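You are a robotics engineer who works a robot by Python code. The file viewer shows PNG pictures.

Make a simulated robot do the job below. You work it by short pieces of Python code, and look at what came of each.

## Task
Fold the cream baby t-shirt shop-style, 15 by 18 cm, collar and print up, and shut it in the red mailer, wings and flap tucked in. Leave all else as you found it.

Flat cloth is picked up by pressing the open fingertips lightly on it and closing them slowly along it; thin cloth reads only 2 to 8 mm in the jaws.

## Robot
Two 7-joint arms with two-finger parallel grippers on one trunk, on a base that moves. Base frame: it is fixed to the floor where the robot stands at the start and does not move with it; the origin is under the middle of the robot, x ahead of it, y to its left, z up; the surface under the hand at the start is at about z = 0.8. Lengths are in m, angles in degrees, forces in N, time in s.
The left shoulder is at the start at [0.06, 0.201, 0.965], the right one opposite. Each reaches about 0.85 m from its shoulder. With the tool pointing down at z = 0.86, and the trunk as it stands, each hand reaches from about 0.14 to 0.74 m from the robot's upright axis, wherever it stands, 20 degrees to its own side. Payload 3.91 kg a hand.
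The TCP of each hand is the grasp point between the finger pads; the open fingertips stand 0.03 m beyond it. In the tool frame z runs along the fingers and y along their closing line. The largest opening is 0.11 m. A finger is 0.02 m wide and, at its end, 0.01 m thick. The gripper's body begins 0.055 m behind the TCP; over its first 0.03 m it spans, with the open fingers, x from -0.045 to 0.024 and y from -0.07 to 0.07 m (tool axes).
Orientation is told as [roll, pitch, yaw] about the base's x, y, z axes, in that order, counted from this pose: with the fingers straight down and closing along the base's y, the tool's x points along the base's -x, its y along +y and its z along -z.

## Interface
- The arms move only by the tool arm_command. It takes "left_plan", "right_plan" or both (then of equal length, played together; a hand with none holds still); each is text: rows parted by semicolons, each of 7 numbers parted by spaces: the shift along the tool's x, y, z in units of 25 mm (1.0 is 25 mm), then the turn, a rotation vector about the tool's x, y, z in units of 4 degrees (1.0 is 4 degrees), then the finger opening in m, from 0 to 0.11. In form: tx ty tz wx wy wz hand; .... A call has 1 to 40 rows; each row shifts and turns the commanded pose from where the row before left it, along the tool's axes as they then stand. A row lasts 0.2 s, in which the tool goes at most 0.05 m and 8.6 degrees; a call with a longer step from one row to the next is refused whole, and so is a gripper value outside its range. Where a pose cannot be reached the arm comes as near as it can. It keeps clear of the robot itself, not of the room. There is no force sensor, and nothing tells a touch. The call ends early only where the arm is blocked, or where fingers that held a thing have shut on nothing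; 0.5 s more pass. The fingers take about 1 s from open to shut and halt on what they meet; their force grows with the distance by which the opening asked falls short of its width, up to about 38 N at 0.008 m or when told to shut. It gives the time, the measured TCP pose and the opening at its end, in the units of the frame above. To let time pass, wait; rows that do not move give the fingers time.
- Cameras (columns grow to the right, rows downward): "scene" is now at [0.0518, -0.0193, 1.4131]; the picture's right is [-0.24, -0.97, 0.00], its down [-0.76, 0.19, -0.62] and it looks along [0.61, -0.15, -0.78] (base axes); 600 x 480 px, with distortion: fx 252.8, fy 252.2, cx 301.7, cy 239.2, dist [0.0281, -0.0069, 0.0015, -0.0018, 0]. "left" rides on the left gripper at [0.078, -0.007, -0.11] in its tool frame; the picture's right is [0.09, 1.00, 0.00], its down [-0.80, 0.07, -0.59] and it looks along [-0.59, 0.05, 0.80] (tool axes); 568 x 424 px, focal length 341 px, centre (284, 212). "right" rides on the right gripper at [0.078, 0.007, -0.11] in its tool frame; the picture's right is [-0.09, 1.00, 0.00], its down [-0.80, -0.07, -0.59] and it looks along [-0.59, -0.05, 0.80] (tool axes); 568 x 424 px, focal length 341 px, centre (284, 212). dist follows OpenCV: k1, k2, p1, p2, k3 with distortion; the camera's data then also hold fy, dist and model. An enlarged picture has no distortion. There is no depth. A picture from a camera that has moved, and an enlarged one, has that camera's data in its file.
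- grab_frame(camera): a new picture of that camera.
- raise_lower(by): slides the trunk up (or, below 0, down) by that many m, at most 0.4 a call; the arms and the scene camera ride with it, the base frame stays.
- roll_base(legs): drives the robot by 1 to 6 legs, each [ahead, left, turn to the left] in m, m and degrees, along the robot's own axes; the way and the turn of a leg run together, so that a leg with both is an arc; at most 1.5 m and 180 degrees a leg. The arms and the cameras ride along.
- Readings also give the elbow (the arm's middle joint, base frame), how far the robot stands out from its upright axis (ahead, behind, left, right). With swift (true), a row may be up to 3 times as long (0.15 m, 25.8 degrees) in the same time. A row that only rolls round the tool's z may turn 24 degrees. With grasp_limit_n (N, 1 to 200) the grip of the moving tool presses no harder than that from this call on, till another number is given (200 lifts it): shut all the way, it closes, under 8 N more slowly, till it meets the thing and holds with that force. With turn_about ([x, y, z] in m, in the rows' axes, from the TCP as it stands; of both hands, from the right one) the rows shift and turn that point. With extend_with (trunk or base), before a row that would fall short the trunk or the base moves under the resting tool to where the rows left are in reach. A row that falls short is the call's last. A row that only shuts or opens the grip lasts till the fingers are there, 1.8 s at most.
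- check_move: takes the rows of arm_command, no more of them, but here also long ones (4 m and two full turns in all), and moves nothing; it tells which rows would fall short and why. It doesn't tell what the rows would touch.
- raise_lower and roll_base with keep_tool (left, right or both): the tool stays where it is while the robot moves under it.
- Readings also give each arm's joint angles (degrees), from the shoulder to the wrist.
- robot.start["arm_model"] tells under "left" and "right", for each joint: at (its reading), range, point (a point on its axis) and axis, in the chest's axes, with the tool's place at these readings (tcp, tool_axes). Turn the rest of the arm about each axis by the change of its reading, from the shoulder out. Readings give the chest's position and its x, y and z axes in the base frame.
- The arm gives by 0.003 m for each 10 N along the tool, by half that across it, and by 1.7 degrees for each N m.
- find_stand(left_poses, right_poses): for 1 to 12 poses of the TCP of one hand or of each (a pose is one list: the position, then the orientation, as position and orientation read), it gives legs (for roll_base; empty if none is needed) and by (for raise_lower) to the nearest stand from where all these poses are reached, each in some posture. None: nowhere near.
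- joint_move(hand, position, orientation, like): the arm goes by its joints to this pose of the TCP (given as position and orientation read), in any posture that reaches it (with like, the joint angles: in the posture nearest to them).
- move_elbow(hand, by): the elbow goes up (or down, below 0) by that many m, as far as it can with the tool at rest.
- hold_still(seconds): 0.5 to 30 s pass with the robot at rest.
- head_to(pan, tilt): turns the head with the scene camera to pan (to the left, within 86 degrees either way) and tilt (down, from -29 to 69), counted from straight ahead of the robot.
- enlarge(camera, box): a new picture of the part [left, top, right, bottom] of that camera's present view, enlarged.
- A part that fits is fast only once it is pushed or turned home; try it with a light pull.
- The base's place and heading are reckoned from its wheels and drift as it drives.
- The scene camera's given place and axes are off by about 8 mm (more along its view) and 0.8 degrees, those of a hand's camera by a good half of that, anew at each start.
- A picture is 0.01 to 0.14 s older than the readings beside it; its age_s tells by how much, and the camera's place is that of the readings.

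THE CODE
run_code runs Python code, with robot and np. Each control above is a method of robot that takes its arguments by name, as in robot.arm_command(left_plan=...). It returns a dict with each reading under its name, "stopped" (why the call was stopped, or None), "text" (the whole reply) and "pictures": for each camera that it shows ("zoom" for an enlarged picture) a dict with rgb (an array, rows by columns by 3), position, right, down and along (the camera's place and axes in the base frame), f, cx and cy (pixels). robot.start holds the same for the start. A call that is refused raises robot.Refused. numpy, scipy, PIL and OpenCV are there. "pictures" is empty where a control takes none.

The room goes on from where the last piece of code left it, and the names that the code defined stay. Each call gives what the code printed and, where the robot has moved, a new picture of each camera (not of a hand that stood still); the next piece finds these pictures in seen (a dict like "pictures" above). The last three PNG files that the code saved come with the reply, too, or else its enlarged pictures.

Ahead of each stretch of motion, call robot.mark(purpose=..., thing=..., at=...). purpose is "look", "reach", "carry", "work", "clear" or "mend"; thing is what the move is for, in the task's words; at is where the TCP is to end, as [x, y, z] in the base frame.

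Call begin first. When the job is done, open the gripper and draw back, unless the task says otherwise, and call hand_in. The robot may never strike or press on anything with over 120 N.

Request:
begin()

```text
The code runs in /workdir/runs/start0.
t: 0.0
left_position: [0.3884, 0.4038, 0.9117]
left_orientation: [0.0, 0.0, -0.1]
left_grip_width: 0.11
left_joint angles: [22.2, 11.3, -0.7, 101.0, -20.9, 61.2, -13.8]
left_elbow: [0.121, 0.339, 1.267]
right_position: [0.3931, -0.2943, 0.9438]
right_orientation: [0.0, -0.1, 0.1]
right_grip_width: 0.11
right_joint angles: [-2.4, 8.2, -7.3, 106.3, -20.9, 65.2, 3.9]
right_elbow: [0.108, -0.314, 1.28]
trunk travel left (down, up): [-0.409, 0.181]
robot x, y, heading: [0.0011, -0.0028, 0.0]
stands out: [0.44, 0.29, 0.47, 0.38]
chest position: [0.0013, 0.0002, 0.9645]
chest axes: [[1.0, 0.0, -0.0014], [0.0, 1.0, -0.0002], [0.0014, 0.0002, 1.0]]
head pan, tilt: [-13.8, 51.4]
at 0 s; pictures: scene, right, left
```

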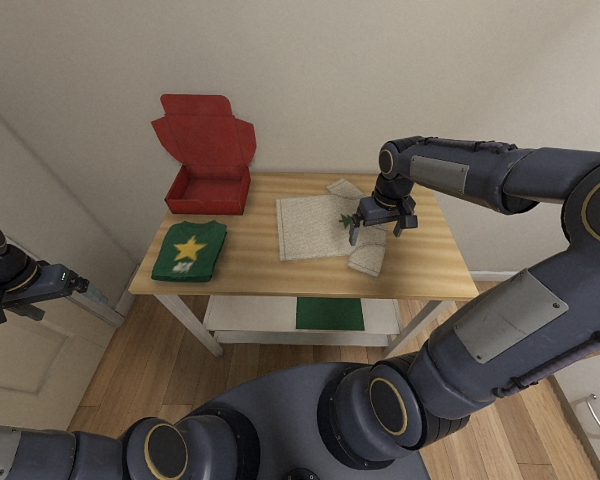

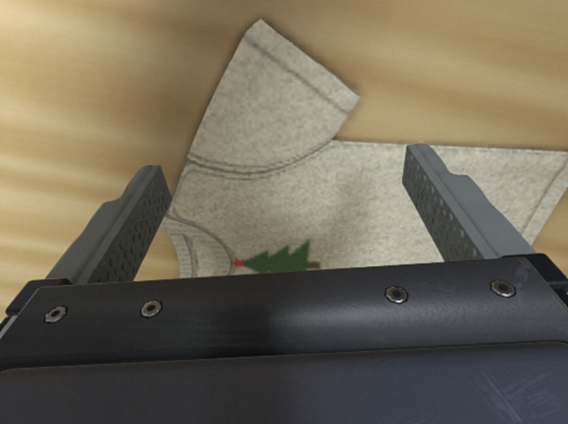

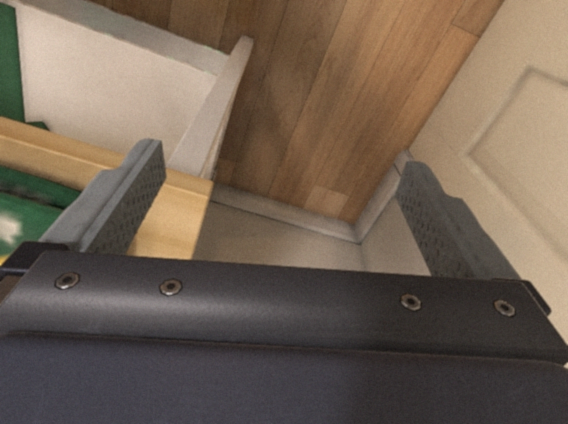

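```python
import pprint
print({k:v for k,v in robot.start.items() if k not in('pictures','arm_model','text')})
for c,p in robot.start['pictures'].items():
    print(c,{k:v for k,v in p.items() if k!='rgb'})
pprint.pprint(robot.start['arm_model'])
from PIL import Image
a=robot.enlarge(camera='scene',box=[130,80,290,220]); Image.fromarray(a['pictures']['zoom']['rgb']).save('a.png')
print({k:v for k,v in a['pictures']['zoom'].items() if k!='rgb'}, a['pictures']['zoom']['rgb'].shape)
b=robot.enlarge(camera='scene',box=[260,160,420,290]); Image.fromarray(b['pictures']['zoom']['rgb']).save('b.png')
c=robot.enlarge(camera='scene',box=[120,190,260,310]); Image.fromarray(c['pictures']['zoom']['rgb']).save('c.png')
```

```text
{'stopped': None, 't': 0.0, 'left_position': [0.3884, 0.4038, 0.9117], 'left_orientation': [0.0, 0.0, -0.1], 'left_grip_width': 0.11, 'left_joint angles': [22.2, 11.3, -0.7, 101.0, -20.9, 61.2, -13.8], 'left_elbow': [0.121, 0.339, 1.267], 'right_position': [0.3931, -0.2943, 0.9438], 'right_orientation': [0.0, -0.1, 0.1], 'right_grip_width': 0.11, 'right_joint angles': [-2.4, 8.2, -7.3, 106.3, -20.9, 65.2, 3.9], 'right_elbow': [0.108, -0.314, 1.28], 'trunk travel left (down, up)': [-0.409, 0.181], 'robot x, y, heading': [0.0011, -0.0028, 0.0], 'stands out': [0.44, 0.29, 0.47, 0.38], 'chest position': [0.0013, 0.0002, 0.9645], 'chest axes': [[1.0, 0.0, -0.0014], [0.0, 1.0, -0.0002], [0.0014, 0.0002, 1.0]], 'head pan, tilt': [-13.8, 51.4]}
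scene {'position': array([ 0.0518, -0.0193,  1.4131]), 'right': array([-2.380e-01, -9.713e-01,  5.000e-04]), 'down': array([-0.7595,  0.1858, -0.6234]), 'along': array([ 0.6054, -0.1488, -0.7819]), 'f': 252.8, 'cx': 301.7, 'cy': 239.2, 'fy': 252.2, 'dist': array([ 0.0281, -0.0069,  0.0015, -0.0018,  0.    ]), 'model': 'radial', 'age_s': 0.014}
right {'position': array([ 0.3149, -0.288 ,  1.0525]), 'right': array([0.086 , 0.9963, 0.0019]), 'down': array([ 0.801 , -0.0703,  0.5947]), 'along': array([ 0.5926, -0.0497, -0.804 ]), 'f': 341.1, 'cx': 284.0, 'cy': 212.0, 'age_s': 0.036}
left {'position': array([0.3102, 0.398 , 1.02  ]), 'right': array([-0.0876,  0.9961,  0.0013]), 'down': array([0.8018, 0.0696, 0.5936]), 'along': array([ 0.5912,  0.0531, -0.8048]), 'f': 341.1, 'cx': 284.0, 'cy': 212.0, 'age_s': 0.027}
{'left': {'at': [22.19, 11.29, -0.72, 101.05, -20.93, 61.21, -13.83],
          'axis': [[-0.0013, 0.3427, 0.9395],
                   [-0.3773, 0.8698, -0.3178],
                   [-0.18, -0.4055, -0.8962],
                   [-0.3888, 0.8662, -0.3139],
                   [-0.8523, -0.2088, 0.4796],
                   [-0.2381, 0.9712, -0.0004],
                   [-0.0023, -0.0001, 1.0]],
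          'point': [[0.0589, 0.146, -0.1509],
                    [0.0587, 0.2012, 0.0003],
                    [0.0769, 0.2423, 0.0912],
                    [0.1195, 0.3383, 0.3033],
                    [0.2046, 0.3591, 0.2554],
                    [0.3855, 0.4034, 0.1536],
                    [0.3856, 0.4034, 0.0836]],
          'range': [[-129.0, 129.0],
                    [-84.0, 118.0],
                    [-147.0, 147.0],
                    [2.0, 152.0],
                    [-164.0, 164.0],
                    [-115.0, 115.0],
                    [-172.0, 172.0]],
          'slides': [False, False, False, False, False, False, False],
          'tcp': [0.3859, 0.4034, -0.0514],
          'tool_axes': [[-1.0, 0.001, -0.0023],
                        [0.001, 1.0, 0.0001],
                        [0.0023, 0.0001, -1.0]]},
 'right': {'at': [-2.39, 8.24, -7.27, 106.25, -20.91, 65.2, 3.89],
           'axis': [[0.0013, 0.3431, -0.9393],
                    [-0.0422, 0.9385, 0.3427],
                    [0.1419, -0.334, 0.9319],
                    [0.0834, 0.9421, 0.3249],
                    [0.9073, 0.0631, -0.4159],
                    [-0.0693, 0.9976, 0.0003],
                    [0.004, 0.0006, -1.0]],
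           'point': [[0.0589, -0.1464, -0.1509],
                     [0.0587, -0.2016, 0.0003],
                     [0.0731, -0.2355, 0.0948],
                     [0.1066, -0.3145, 0.3152],
                     [0.1972, -0.3082, 0.2737],
                     [0.3897, -0.2948, 0.1855],
                     [0.39, -0.2947, 0.1155]],
           'range': [[-129.0, 129.0],
                     [-84.0, 118.0],
                     [-147.0, 147.0],
                     [2.0, 152.0],
                     [-164.0, 164.0],
                     [-115.0, 115.0],
                     [-172.0, 172.0]],
           'slides': [False, False, False, False, False, False, False],
           'tcp': [0.3905, -0.2947, -0.0195],
           'tool_axes': [[-1.0, -0.0014, -0.004],
                         [-0.0014, 1.0, 0.0006],
                         [0.004, 0.0006, -1.0]]}}
{'position': array([ 0.0518, -0.0193,  1.4131]), 'right': array([-2.380e-01, -9.713e-01,  5.000e-04]), 'down': array([-0.7595,  0.1858, -0.6234]), 'along': array([ 0.6054, -0.1488, -0.7819]), 'f': 868.9, 'cx': 610.4, 'cy': 544.4, 'age_s': 0.014} (479, 600, 3)
at 0 s; pictures: a.png, b.png, c.png
```

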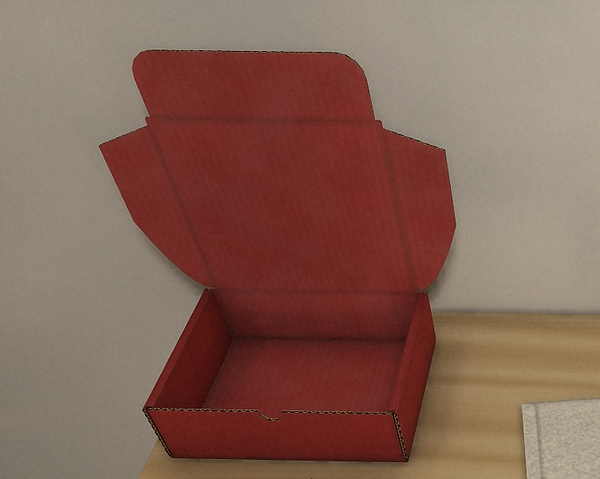

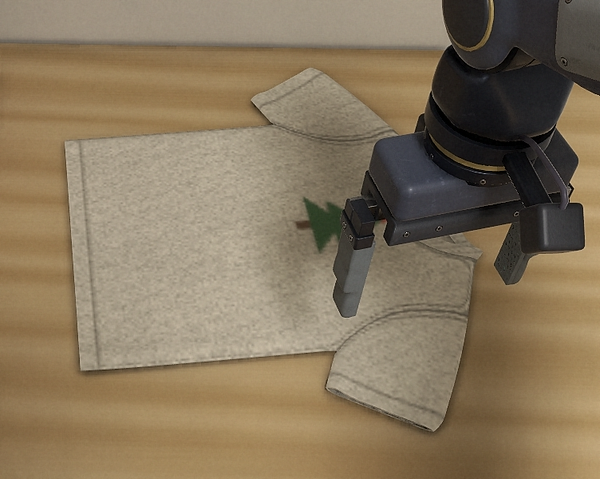

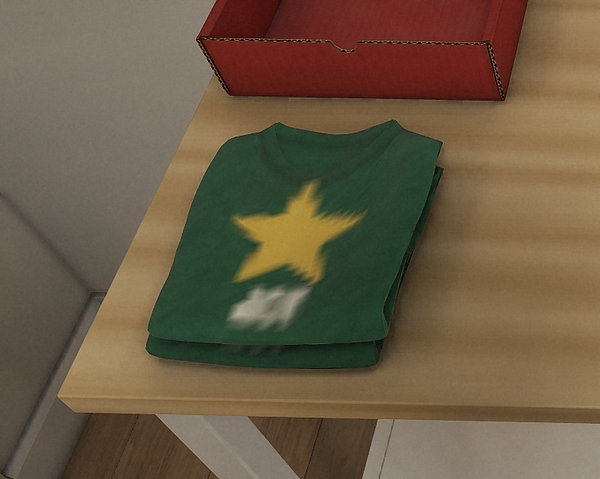

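```python
import cv2
from scipy.spatial.transform import Rotation as Rot
def ray(p,u,v):
    f=p['f']; fy=p.get('fy',f)
    if 'dist' in p and p['dist'] is not None:
        K=np.array([[f,0,p['cx']],[0,fy,p['cy']],[0,0,1]])
        x,y=cv2.undistortPoints(np.array([[[u,v]]],float),K,np.array(p['dist'],float))[0,0]
    else: x,y=(u-p['cx'])/f,(v-p['cy'])/fy
    d=np.array(p['along'])+x*np.array(p['right'])+y*np.array(p['down'])
    return np.array(p['position'],float),d/np.linalg.norm(d)
def onz(p,u,v,z):
    o,d=ray(p,u,v); return o+d*(z-o[2])/d[2]
def proj(p,X):
    X=np.array(X,float)-p['position']; f=p['f']; fy=p.get('fy',f)
    c=np.array([X@p['right'],X@p['down'],X@p['along']])
    if 'dist' in p and p['dist'] is not None:
        K=np.array([[f,0,p['cx']],[0,fy,p['cy']],[0,0,1]])
        return cv2.projectPoints(c[None],np.zeros(3),np.zeros(3),K,np.array(p['dist'],float))[0][0,0]
    return np.array([p['cx']+f*c[0]/c[2],p['cy']+fy*c[1]/c[2]])
def tri(*obs):
    A=np.zeros((3,3));b=np.zeros(3);R=[]
    for p,u,v in obs:
        o,d=ray(p,u,v);M=np.eye(3)-np.outer(d,d);A+=M;b+=M@o;R.append((o,M))
    X=np.linalg.solve(A,b); return X,[round(float(np.linalg.norm(M@(X-o))),4) for o,M in R]
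np.set_printoptions(precision=4,suppress=True)
S0=robot.start['pictures']; za=a['pictures']['zoom']; zb=b['pictures']['zoom']; zc=c['pictures']['zoom']
R0=S0['right']
print('cuff outer',tri((zb,433,431),(R0,261,19)))
print('cuff inner',tri((zb,326,389),(R0,360,97)))
print('armpit',tri((zb,335,351),(R0,332,139)))
print('trunk',tri((zb,297,226),(R0,319,266)))
for z in (0.8,0.79,0.78):
  print(z)
  for n,(u,v) in dict(hemN=(80,370),hemF=(65,141),pitN=(335,351),pitF=(274,125),cuffNi=(326,389),cuffNo=(433,431),cuffFi=(251,100),cuffFo=(311,68),shN=(468,316),neckN=(481,256),shF=(395,131),trunk=(297,226)).items(): print(n,onz(zb,u,v,z))
for n,(u,v) in dict(tNL=(128,291),tNR=(478,298),tFR=(422,175),tFL=(186,172)).items(): print(n,onz(S0['scene'],u,v,0.8))
for n,(u,v) in dict(bNL=(169,457),bNR=(408,462),bFR=(436,338)).items(): print(n,onz(za,u,v,0.8))
for n,(u,v) in dict(NL=(146,350),NR=(378,366),FR=(444,168)).items(): print('green',n,onz(zc,u,v,0.8))
Image.fromarray(R0['rgb']).resize((1136,848),Image.LANCZOS).save('r.png')
Image.fromarray(S0['scene']['rgb']).resize((1200,960),Image.LANCZOS).save('s.png')
```

```text
cuff outer (array([ 0.3452, -0.304 ,  0.802 ]), [0.0014, 0.0014])
cuff inner (array([ 0.4011, -0.2386,  0.8004]), [0.0004, 0.0004])
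armpit (array([ 0.4341, -0.2589,  0.7983]), [0.0008, 0.0008])
trunk (array([ 0.5704, -0.2731,  0.8017]), [0.0013, 0.0013])
0.8
hemN [ 0.4646 -0.0561  0.8   ]
hemF [ 0.7295 -0.0914  0.8   ]
pitN [ 0.434  -0.2582  0.8   ]
pitF [ 0.7034 -0.2952  0.8   ]
cuffNi [ 0.4017 -0.2387  0.8   ]
cuffNo [ 0.3473 -0.3041  0.8   ]
cuffFi [ 0.7448 -0.2844  0.8   ]
cuffFo [ 0.7788 -0.3604  0.8   ]
shN [ 0.441  -0.3773  0.8   ]
neckN [ 0.4987 -0.417   0.8   ]
shF [ 0.667  -0.4074  0.8   ]
trunk [ 0.5702 -0.2731  0.8   ]
0.79
hemN [ 0.4713 -0.0567  0.79  ]
hemF [ 0.7405 -0.0926  0.79  ]
pitN [ 0.4402 -0.2621  0.79  ]
pitF [ 0.7141 -0.2997  0.79  ]
cuffNi [ 0.4074 -0.2423  0.79  ]
cuffNo [ 0.3521 -0.3087  0.79  ]
cuffFi [ 0.7561 -0.2887  0.79  ]
cuffFo [ 0.7907 -0.366   0.79  ]
shN [ 0.4474 -0.3831  0.79  ]
neckN [ 0.5059 -0.4235  0.79  ]
shF [ 0.677  -0.4137  0.79  ]
trunk [ 0.5787 -0.2772  0.79  ]
0.78
hemN [ 0.4781 -0.0573  0.78  ]
hemF [ 0.7516 -0.0938  0.78  ]
pitN [ 0.4464 -0.266   0.78  ]
pitF [ 0.7247 -0.3042  0.78  ]
cuffNi [ 0.4131 -0.2459  0.78  ]
cuffNo [ 0.3569 -0.3134  0.78  ]
cuffFi [ 0.7674 -0.2931  0.78  ]
cuffFo [ 0.8025 -0.3715  0.78  ]
shN [ 0.4537 -0.389   0.78  ]
neckN [ 0.5132 -0.4299  0.78  ]
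shF [ 0.6871 -0.4201  0.78  ]
trunk [ 0.5872 -0.2814  0.78  ]
tNL [0.4659 0.3488 0.8   ]
tNR [ 0.2285 -0.5344  0.8   ]
tFR [ 0.7256 -0.6647  0.8   ]
tFL [0.9603 0.2216 0.8   ]
bNL [0.7358 0.2585 0.8   ]
bNR [0.6734 0.0314 0.8   ]
bFR [ 0.858  -0.0173  0.8   ]
green NL [0.4921 0.2958 0.8   ]
green NR [0.4411 0.1401 0.8   ]
green FR [0.6104 0.0854 0.8   ]
at 0 s; pictures: r.png, s.png
```

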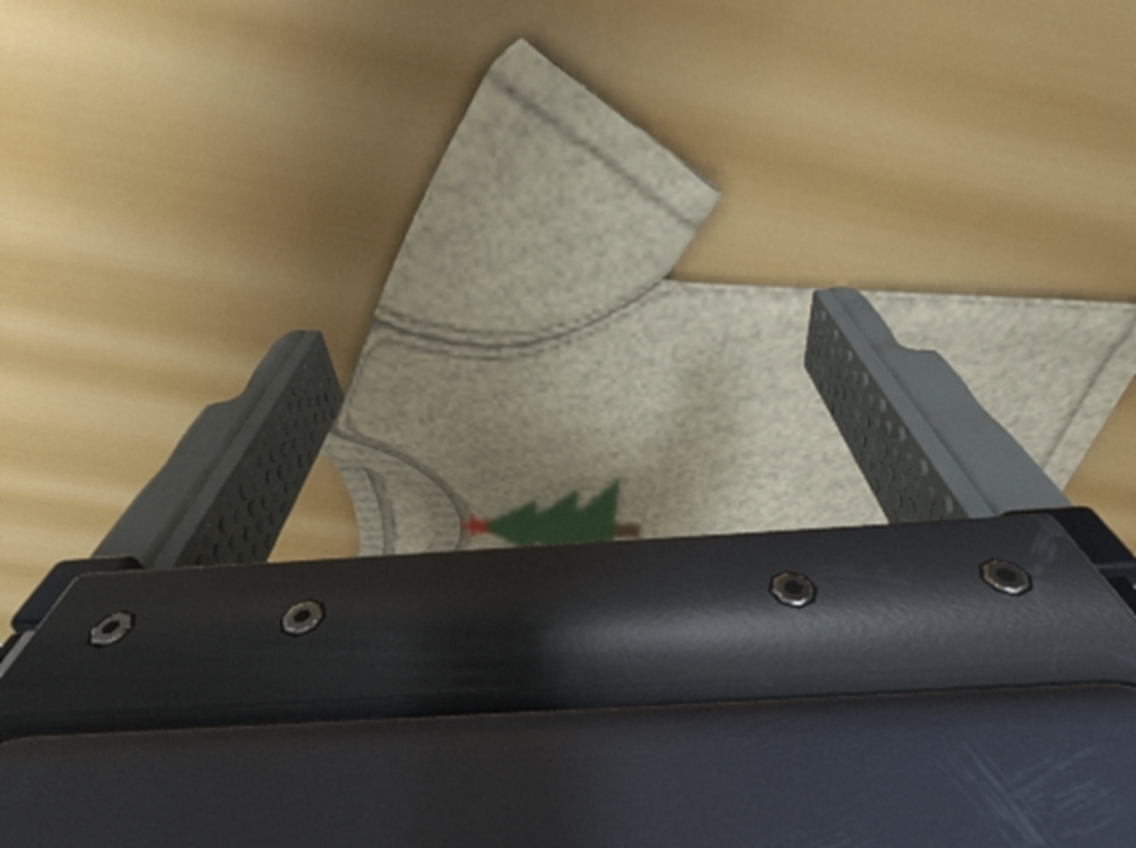

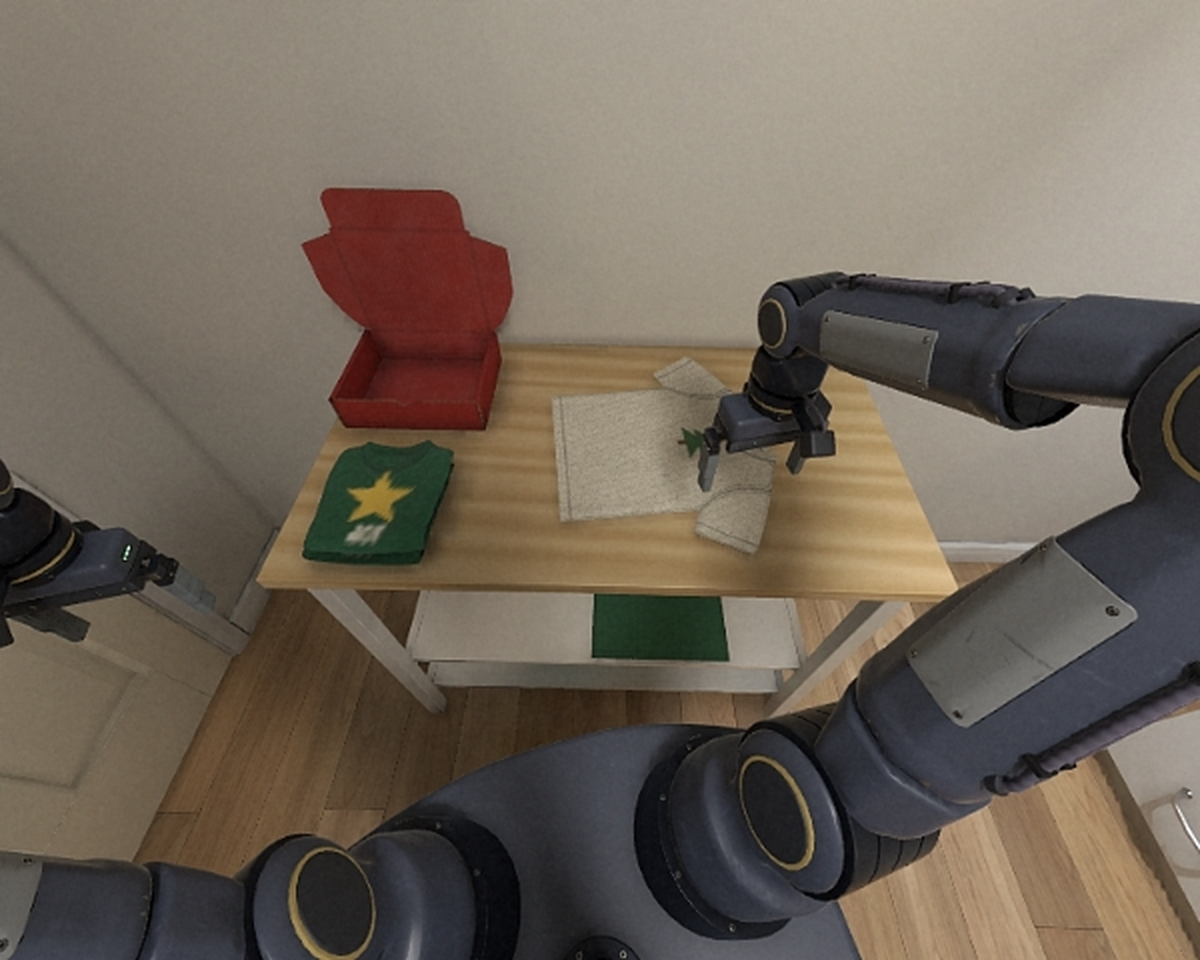

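```python
def zoom(cam,box,name=None,scale=1):
    p=robot.enlarge(camera=cam,box=[int(x) for x in box])['pictures']['zoom']
    if name:
        im=Image.fromarray(p['rgb'])
        if scale!=1: im=im.resize((int(im.width*scale),int(im.height*scale)),Image.LANCZOS)
        im.save(name)
    return p
z1=zoom('scene',[155,150,265,230],'a.png',2)
z2=zoom('scene',[145,85,265,175],'b.png',2)
z3=zoom('scene',[190,280,420,370],'c.png',2)
```

```text
at 0 s; pictures: a.png, b.png, c.png
```

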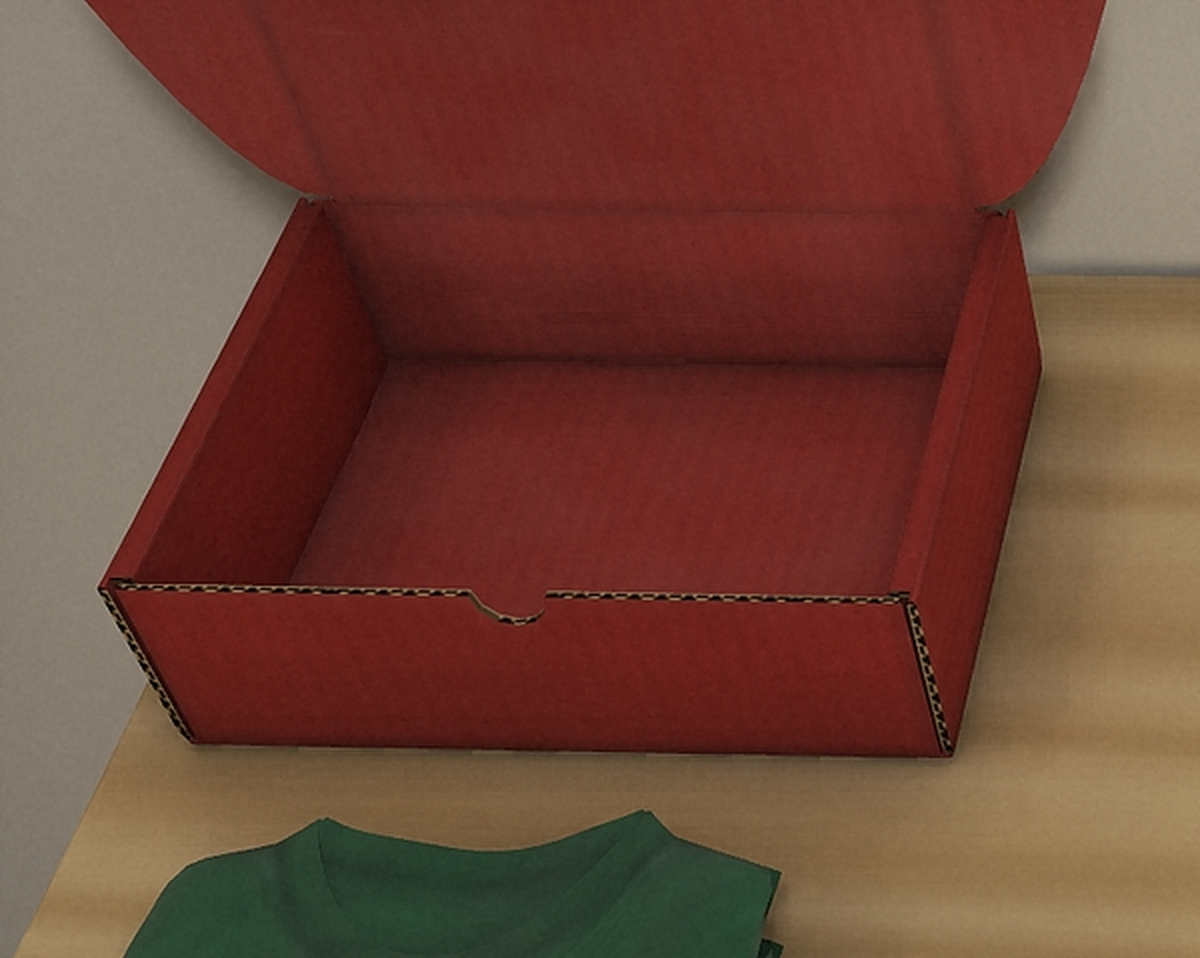

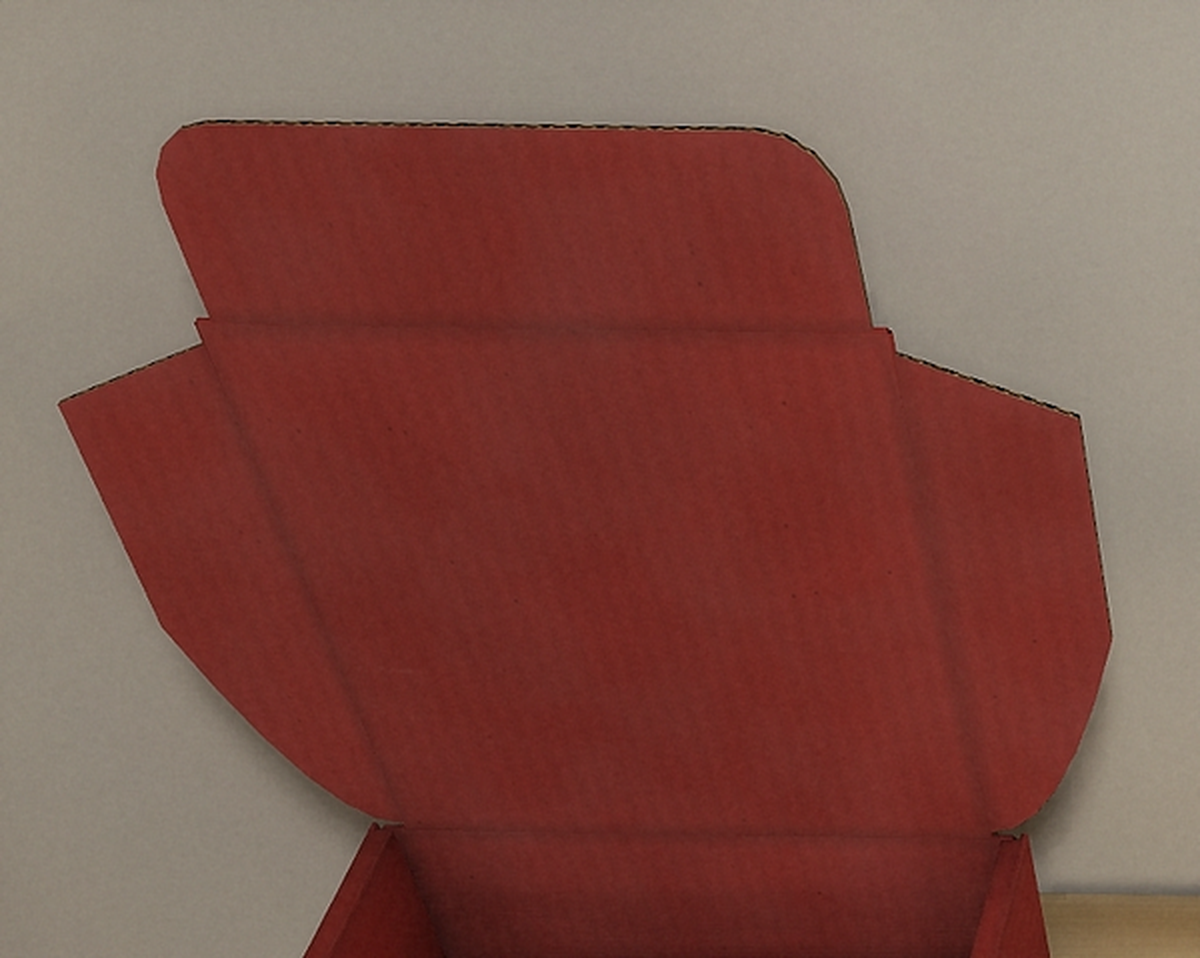

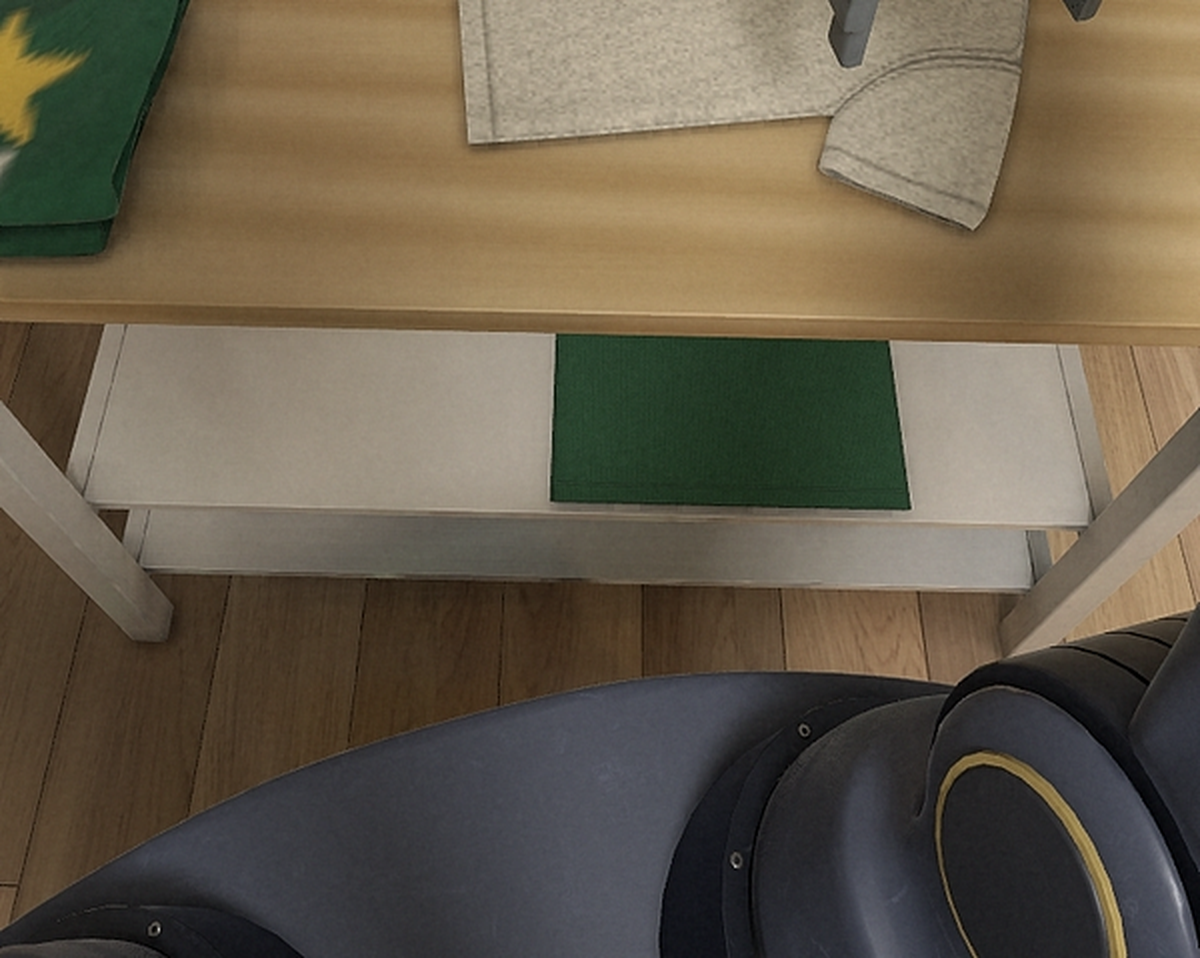

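```python
TH=np.radians(-15.1)
EU=np.array([np.cos(TH),np.sin(TH),0]); EV=np.array([-np.sin(TH),np.cos(TH),0]); EZ=np.array([0,0,1.])
def T(X): X=np.array(X); return np.array([X@EU,X@EV,X[2]])
def B(u,v,z): return u*EU+v*EV+z*EZ
def onplane(p,u,v,P0,n):
    o,d=ray(p,u,v); return o+d*((P0-o)@n)/(d@n)
for n,(u,v) in dict(tNL=(128,291),tNR=(478,298),tFR=(422,175),tFL=(186,172)).items(): print(n,T(onz(S0['scene'],u,v,0.8)))
h=lambda u,v:(u/2,v/2)
bl=onz(z1,*h(193,743),.8); br=onz(z1,*h(953,757),.8); bfr=onz(z1,*h(1042,370),.8)
print(T(bl),T(br),T(bfr))
for n,q in dict(tl=(99,587),tr=(918,600),notchL=(470,592),notchR=(547,596),notchB=(517,622)).items(): print(n,T(onplane(z1,*h(*q),bl,EU)))
H=T(onplane(z1,*h(918,600),br,EU))[2]
for n,q in dict(tlo=(99,587),tli=(133,582),tri=(889,594),tro=(918,600),blo=(302,199),bli=(323,203),bri=(990,213),bro=(1014,211),hl=(330,201),hr=(975,210)).items(): print(n,T(onz(z1,*h(*q),H)))
print('floor',T(onz(z1,*h(388,357),.803)),T(onz(z1,*h(945,366),.803)))
hl=onz(z2,*h(401,826),H); hr=onz(z2,*h(994,834),H); print(T(hl),T(hr))
for tilt in (0,5,10,15,20):
    n=EU*np.cos(np.radians(tilt))-EZ*np.sin(np.radians(tilt))
    print(tilt)
    for k,q in dict(lidL=(197,319),lidR=(890,329),wL1=(60,403),wL2=(162,624),wR1=(1080,417),wR2=(1112,636),fL=(200,122),fR=(760,130),f0L=(211,318),f0R=(872,327)).items(): print('  ',k,T(onplane(z2,*h(*q),hl,n)))
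for n,(u,v) in dict(hemN=(80,370),hemF=(65,141),pitN=(335,351),pitF=(274,125),cuffNi=(326,389),cuffNo=(433,431),cuffFi=(251,100),cuffFo=(311,68),shN=(468,316),neckN=(481,256),shF=(395,131),trunk=(297,226)).items(): print(n,T(onz(zb,u,v,.802)))
for n,(u,v) in dict(NL=(146,350),NR=(378,366),FR=(444,168)).items(): print('green',n,T(onz(zc,u,v,0.805)))
```

```text
tNL [0.3589 0.4581 0.8   ]
tNR [ 0.3598 -0.4564  0.8   ]
tFR [ 0.8737 -0.4527  0.8   ]
tFL [0.8694 0.4642 0.8   ]
[0.6426 0.4382 0.8   ] [0.6422 0.2056 0.8   ] [0.8269 0.2059 0.8   ]
tl [0.6426 0.44   0.8638]
tr [0.6426 0.204  0.8639]
notchL [0.6426 0.3328 0.8642]
notchR [0.6426 0.3109 0.8631]
notchB [0.6426 0.3227 0.8527]
tlo [0.642  0.4396 0.8643]
tli [0.6443 0.4306 0.8643]
tri [0.6445 0.2126 0.8643]
tro [0.6422 0.2039 0.8643]
blo [0.8281 0.4397 0.8643]
bli [0.8261 0.4321 0.8643]
bri [0.8259 0.2127 0.8643]
bro [0.8271 0.2051 0.8643]
hl [0.8272 0.4302 0.8643]
hr [0.8274 0.2179 0.8643]
floor [0.8247 0.4313 0.803 ] [0.8245 0.2385 0.803 ]
[0.827  0.4297 0.8643] [0.8274 0.2169 0.8643]
0
   lidL [0.827  0.4275 1.0442]
   lidR [0.827  0.217  1.0436]
   wL1 [0.827  0.4816 1.0177]
   wL2 [0.827  0.4821 0.9425]
   wR1 [0.827  0.1634 1.0171]
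   wR2 [0.827  0.1638 0.9428]
   fL [0.827  0.403  1.1003]
   fR [0.827  0.2425 1.0997]
   f0L [0.827  0.4231 1.0446]
   f0R [0.827  0.2223 1.0442]
5
   lidL [0.8421 0.4359 1.037 ]
   lidR [0.8421 0.2213 1.0364]
   wL1 [0.8399 0.4897 1.0111]
   wL2 [0.8335 0.4862 0.9385]
   wR1 [0.8398 0.1662 1.0106]
   wR2 [0.8335 0.1652 0.9388]
   fL [0.847  0.4136 1.0922]
   fR [0.8469 0.2489 1.0917]
   f0L [0.8422 0.4315 1.0373]
   f0R [0.8421 0.2268 1.037 ]
10
   lidL [0.8563 0.4439 1.0302]
   lidR [0.8562 0.2254 1.0297]
   wL1 [0.8518 0.4972 1.005 ]
   wL2 [0.8395 0.4899 0.9349]
   wR1 [0.8517 0.1688 1.0045]
   wR2 [0.8395 0.1665 0.9351]
   fL [0.8659 0.4235 1.0845]
   fR [0.8658 0.255  1.084 ]
   f0L [0.8563 0.4393 1.0306]
   f0R [0.8563 0.2309 1.0302]
15
   lidL [0.8698 0.4514 1.0238]
   lidR [0.8696 0.2292 1.0232]
   wL1 [0.8632 0.5044 0.9992]
   wL2 [0.845  0.4934 0.9315]
   wR1 [0.863  0.1713 0.9987]
   wR2 [0.8451 0.1678 0.9317]
   fL [0.8841 0.4332 1.0772]
   fR [0.8839 0.2608 1.0766]
   f0L [0.8699 0.4468 1.0241]
   f0R [0.8698 0.2349 1.0238]
20
   lidL [0.8828 0.4587 1.0176]
   lidR [0.8826 0.233  1.017 ]
   wL1 [0.8741 0.5113 0.9936]
   wL2 [0.8503 0.4968 0.9283]
   wR1 [0.8739 0.1736 0.9931]
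   wR2 [0.8504 0.1689 0.9285]
   fL [0.9019 0.4426 1.07  ]
   fR [0.9017 0.2665 1.0694]
   f0L [0.8829 0.4541 1.0179]
   f0R [0.8828 0.2387 1.0175]
hemN [0.4618 0.0667 0.802 ]
hemF [0.7259 0.1014 0.802 ]
pitN [ 0.4848 -0.1358  0.802 ]
pitF [ 0.7538 -0.1014  0.802 ]
cuffNi [ 0.4487 -0.1254  0.802 ]
cuffNo [ 0.4133 -0.2025  0.802 ]
cuffFi [ 0.7908 -0.0803  0.802 ]
cuffFo [ 0.8432 -0.1446  0.802 ]
shN [ 0.5226 -0.2486  0.802 ]
neckN [ 0.5883 -0.2718  0.802 ]
shF [ 0.7478 -0.2189  0.802 ]
trunk [ 0.6198 -0.1147  0.802 ]
green NL [0.3952 0.4104 0.805 ]
green NR [0.3867 0.2481 0.805 ]
green FR [0.5629 0.2395 0.805 ]
at 0 s; pictures: none, as the robot has not moved
```

```python
zA=zoom('scene',[340,235,396,280],'a.png',2)
zB=zoom('scene',[268,190,340,268],'b.png',2)
zC=zoom('right',[140,140,330,290],'c.png',2)
```

```text
at 0 s; pictures: a.png, b.png, c.png
```

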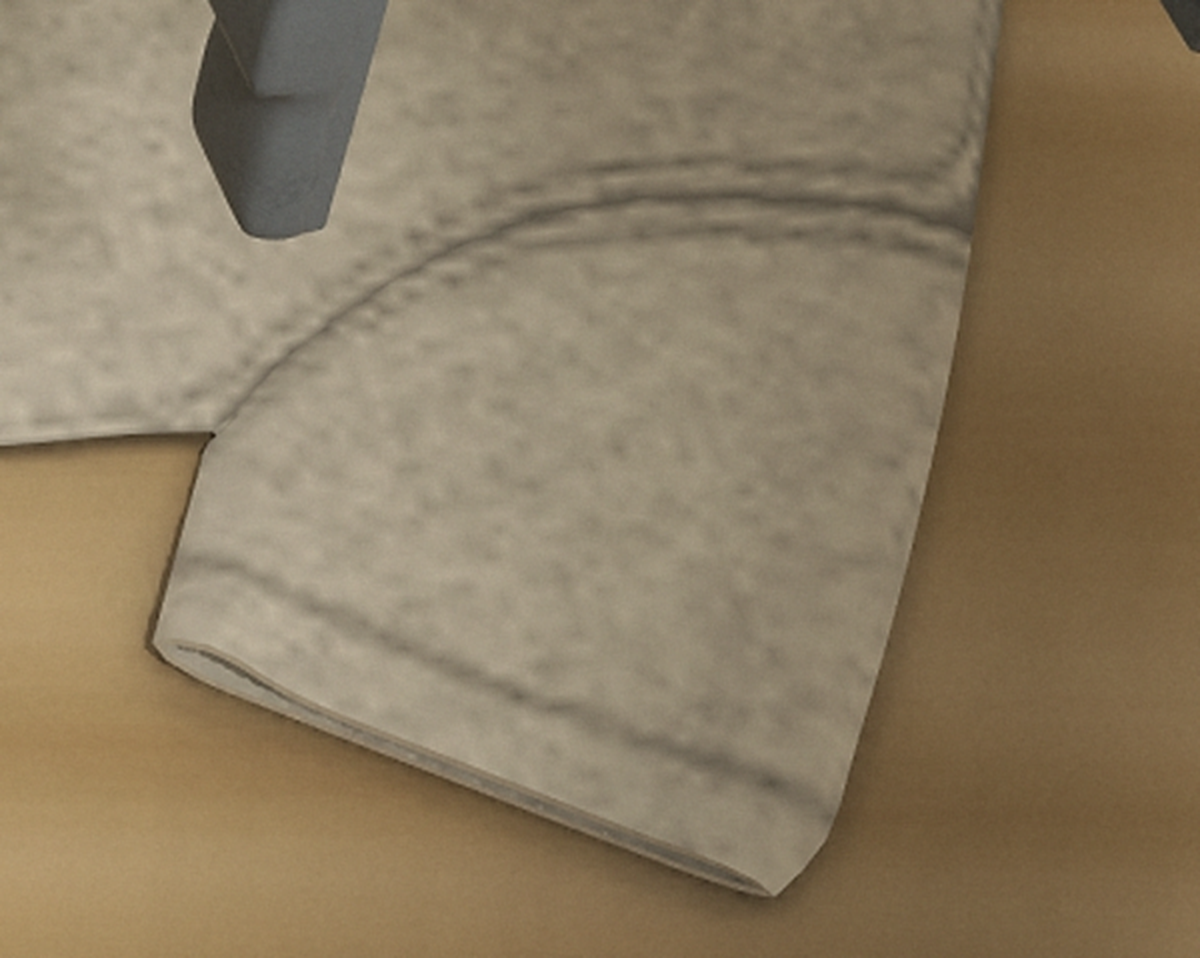

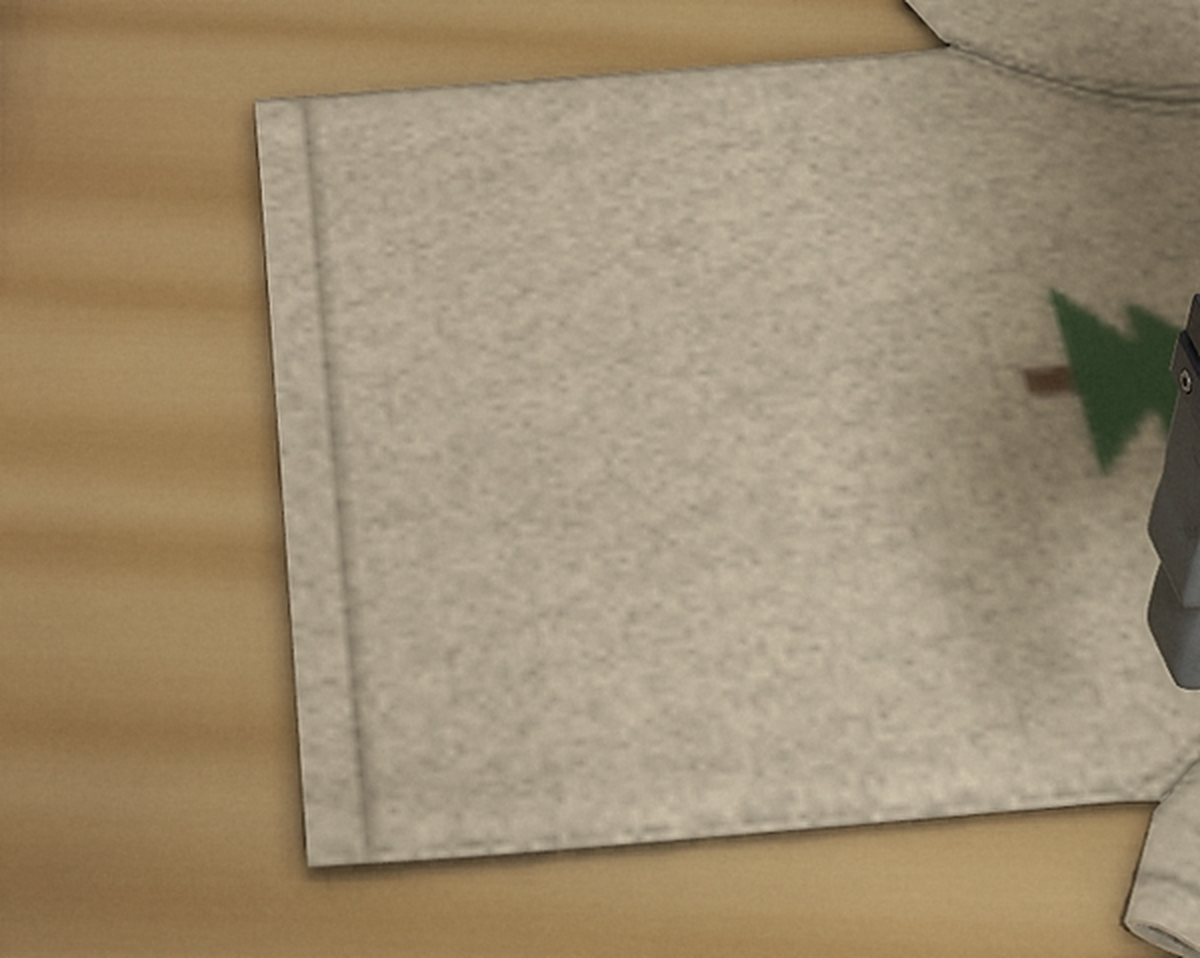

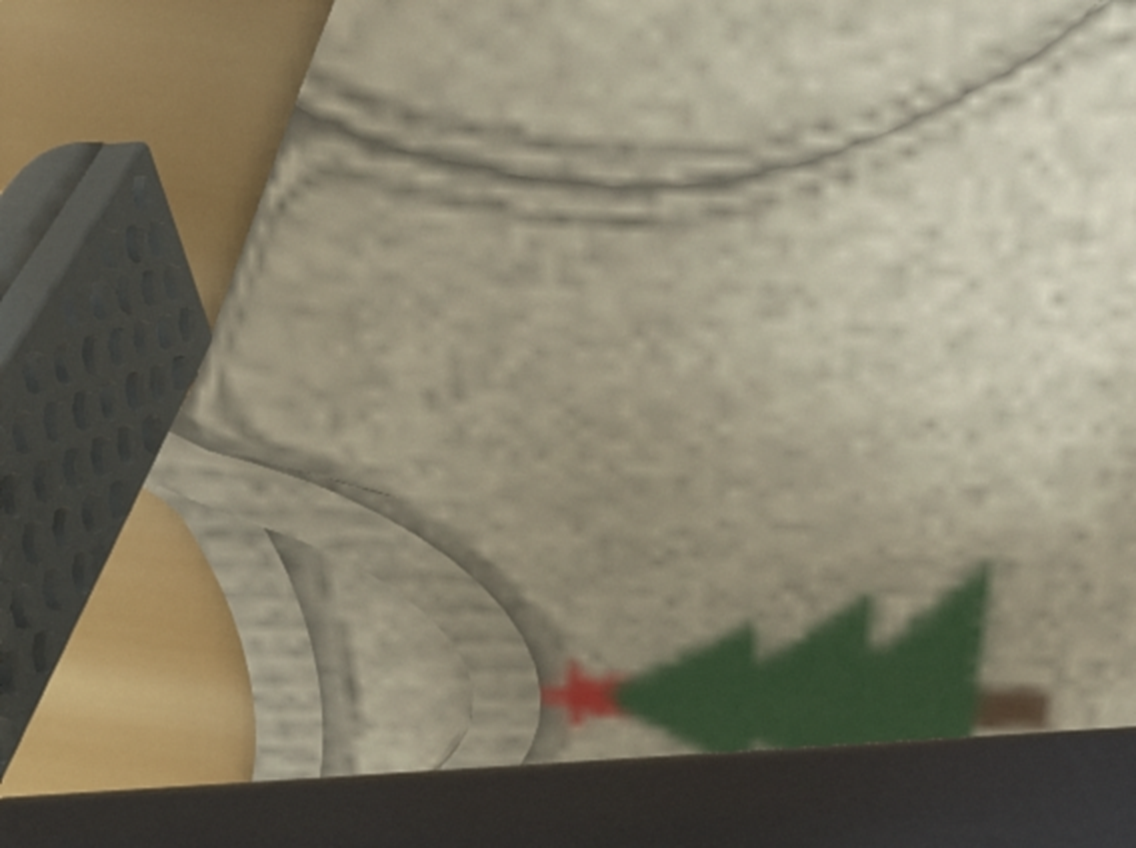

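```python
from scipy.spatial.transform import Slerp
from scipy.interpolate import PchipInterpolator, CubicSpline
RD=np.diag([-1.,1,-1])
def ori2R(o): return Rot.from_euler('xyz',o,degrees=True).as_matrix()@RD
def R2ori(R): return Rot.from_matrix(R@RD).as_euler('xyz',degrees=True)
RT=np.stack([EU,EV,EZ],1)   # table -> base
def rot(ax,deg): ax=np.array(ax,float); return Rot.from_rotvec(ax/np.linalg.norm(ax)*np.radians(deg)).as_matrix()
def RTool(yaw,fwd=0,left=0):
    # table frame: yaw about z, then fingers tipped forward (+u) by fwd, and to the left (+v) by left
    return rot([1,0,0],left)@rot([0,1,0],-fwd)@rot([0,0,1],yaw)@RD
state=dict(robot.start); CMD={}
def upd(r):
    for k,v in r.items():
        if k not in('pictures',): state[k]=v
    return r
def meas(h):  # tip centre and rotation in table frame
    R=RT.T@ori2R(state[h+'_orientation']); p=T(state[h+'_position']); return p+0.03*R[:,2],R
def sync(h):
    p,R=meas(h); CMD[h]=[p,R,CMD[h][2] if h in CMD else state[h+'_grip_width']]
for h_ in('left','right'): sync(h_)
def rows(h,poses,start=None):
    p,R,g=start or CMD[h]; out=[]
    for q,Q,gg in poses:
        t=R.T@((q-0.03*Q[:,2])-(p-0.03*R[:,2]))/0.025
        w=np.degrees(Rot.from_matrix(R.T@Q).as_rotvec())/4
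        out.append(' '.join('%.4f'%x for x in[*t,*w,gg])); p,R=q,Q
    return '; '.join(out)
def path(h,keys,start=None,ease=True):
    # keys: (rows, tip, R, grip); smooth curve through them
    p0,R0,g0=start or CMD[h]
    ts=[0];P=[p0];Rs=[R0];G=[g0]
    for n,p,R,g in keys:
        ts.append(ts[-1]+n);P.append(P[-1] if p is None else np.array(p,float));Rs.append(Rs[-1] if R is None else R);G.append(G[-1] if g is None else g)
    ts=np.array(ts,float);P=np.array(P)
    W=np.array([Rot.from_matrix(R@R0.T).as_rotvec() for R in Rs])
    Y=np.hstack([P,W])
    if ease: f=PchipInterpolator(np.r_[-1,ts,ts[-1]+1],np.vstack([Y[0],Y,Y[-1]]))
    else: f=lambda t:np.array([np.interp(t,ts,Y[:,i]) for i in range(6)])
    out=[]
    for t in range(1,int(ts[-1])+1):
        y=f(t); out.append((y[:3],Rot.from_rotvec(y[3:]).as_matrix()@R0,float(np.interp(t,ts,G))))
    return out
def steps(h,poses):
    a=np.array([[float(x) for x in r.split()] for r in rows(h,poses).split(';')])
    return len(a),round(np.linalg.norm(a[:,:3],axis=1).max()*.025,4),round(np.linalg.norm(a[:,3:6],axis=1).max()*4,2)
def report():
    for h in('left','right'):
        p,R=meas(h); e=np.degrees(Rot.from_matrix(R@CMD[h][1].T).as_rotvec())
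        print(h,'tip',p,'err',(p-CMD[h][0]).round(4),'rot err',e.round(1),'grip',state[h+'_grip_width'],'q',state[h+'_joint angles'],'elbow',T(state[h+'_elbow']).round(2))
def go(left=None,right=None,quiet=False,**kw):
    a={}
    if left: a['left_plan']=rows('left',left)
    if right: a['right_plan']=rows('right',right)
    r=upd(robot.arm_command(**a,**kw))
    if left: CMD['left']=list(left[-1])
    if right: CMD['right']=list(right[-1])
    if r['stopped']: print('STOPPED',r['stopped'],r['text'])
    if not quiet: print('t',r['t']); report()
    return r
def check(left=None,right=None):
    a={}
    if left: a['left_plan']=rows('left',left); print('L',steps('left',left))
    if right: a['right_plan']=rows('right',right); print('R',steps('right',right))
    print(robot.check_move(**a)['text'])
def mark(purpose,thing,tip,R=None):
    p=np.array(tip,float)-0.03*(R[:,2] if R is not None else -EZ)
    robot.mark(purpose=purpose,thing=thing,at=[round(float(x),4) for x in B(*p)])
def topview(p,name,ur=(0.33,0.9),vr=(-0.42,0.22),z=0.802,res=0.0006,pts=(),grid=0.05):
    us=np.arange(ur[1],ur[0],-res); vs=np.arange(vr[1],vr[0],-res)
    U,V=np.meshgrid(us,vs,indexing='ij'); X=U[...,None]*EU+V[...,None]*EV+z*EZ-p['position']
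    x=X@p['right'];y=X@p['down'];w=X@p['along'];x=x/w;y=y/w
    if p.get('dist') is not None:
        k1,k2,p1,p2,k3=p['dist'];r2=x*x+y*y;d=1+k1*r2+k2*r2*r2
        x,y=x*d+2*p1*x*y+p2*(r2+2*x*x),y*d+p1*(r2+2*y*y)+2*p2*x*y
    im=cv2.remap(p['rgb'],(p['cx']+p['f']*x).astype('f4'),(p['cy']+p.get('fy',p['f'])*y).astype('f4'),cv2.INTER_CUBIC)
    ov=im.copy()
    for u in np.arange(np.ceil(ur[0]/grid)*grid,ur[1],grid):
        r=int(round((ur[1]-u)/res)); cv2.line(ov,(0,r),(im.shape[1],r),(0,0,255),1); cv2.putText(im,'%.2f'%u,(2,r-2),0,0.45,(255,255,255),1)
    for v in np.arange(np.ceil(vr[0]/grid)*grid,vr[1],grid):
        c=int(round((vr[1]-v)/res)); cv2.line(ov,(c,0),(c,im.shape[0]),(0,0,255),1); cv2.putText(im,'%.2f'%v,(c+2,12),0,0.45,(255,255,255),1)
    im=cv2.addWeighted(im,.75,ov,.25,0)
    for q in pts: cv2.circle(im,(int((vr[1]-q[1])/res),int((ur[1]-q[0])/res)),4,(255,0,255),-1)
    Image.fromarray(im).save(name); return im
hN=T(onz(zB,154,433,.802)); hF=T(onz(zB,128,51,.802)); pF=T(onz(zB,473,22,.802)); pN=T(onz(zB,579,400,.802))
print(hN,hF,pN,pF,np.linalg.norm(hN-hF),np.linalg.norm(pN-pF))
hc=(hN+hF)/2; ax=((pN+pF)/2-hc); ax/=np.linalg.norm(ax); lat=np.array([-ax[1],ax[0],0]); print(hc,ax,lat)
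def SH(X): d=X-hc; return np.round([d@ax,d@lat],4)
for n,(u,v) in dict(sh=(149,52),neck=(86,217),neck2=(73,243),backneck=(127,370),star=(290,348),trunk=(522,354)).items(): print(n,SH(T(onz(zC,u,v,.802))))
for n,(u,v) in dict(cuffo=(261,19),cuffi=(360,97),pit=(332,139)).items(): print(n,SH(T(onz(R0,u,v,.802))))
for n,(u,v) in dict(cuffNi=(326,389),cuffNo=(433,431),cuffFi=(251,100),cuffFo=(311,68),shN=(468,316),neckN=(481,256),shF=(395,131),trunk=(297,226)).items(): print(n,SH(T(onz(zb,u,v,.802))))
_=topview(zb,'a.png',pts=[hc+0.075*lat+0.015*ax,hc+0.075*lat+0.32*ax])
```

```text
[0.4613 0.0662 0.802 ] [0.7258 0.1015 0.802 ] [ 0.4851 -0.1365  0.802 ] [ 0.7557 -0.0998  0.802 ] 0.26687661468000246 0.2731540308704308
[0.5936 0.0839 0.802 ] [ 0.1318 -0.9913  0.    ] [0.9913 0.1318 0.    ]
sh [ 0.3219 -0.1154]
neck [ 0.3498 -0.0542]
neck2 [ 0.3559 -0.043 ]
backneck [0.3462 0.017 ]
star [0.2855 0.0029]
trunk [0.2009 0.0023]
cuffo [ 0.2621 -0.2182]
cuffi [ 0.1895 -0.1714]
pit [ 0.2057 -0.1377]
cuffNi [ 0.1884 -0.1712]
cuffNo [ 0.2601 -0.2164]
cuffFi [0.1887 0.1739]
cuffFo [0.2594 0.2174]
shN [ 0.3202 -0.1142]
neckN [ 0.3519 -0.0521]
shF [0.3204 0.113 ]
trunk [ 0.2003 -0.0001]
at 0 s; pictures: a.png
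```

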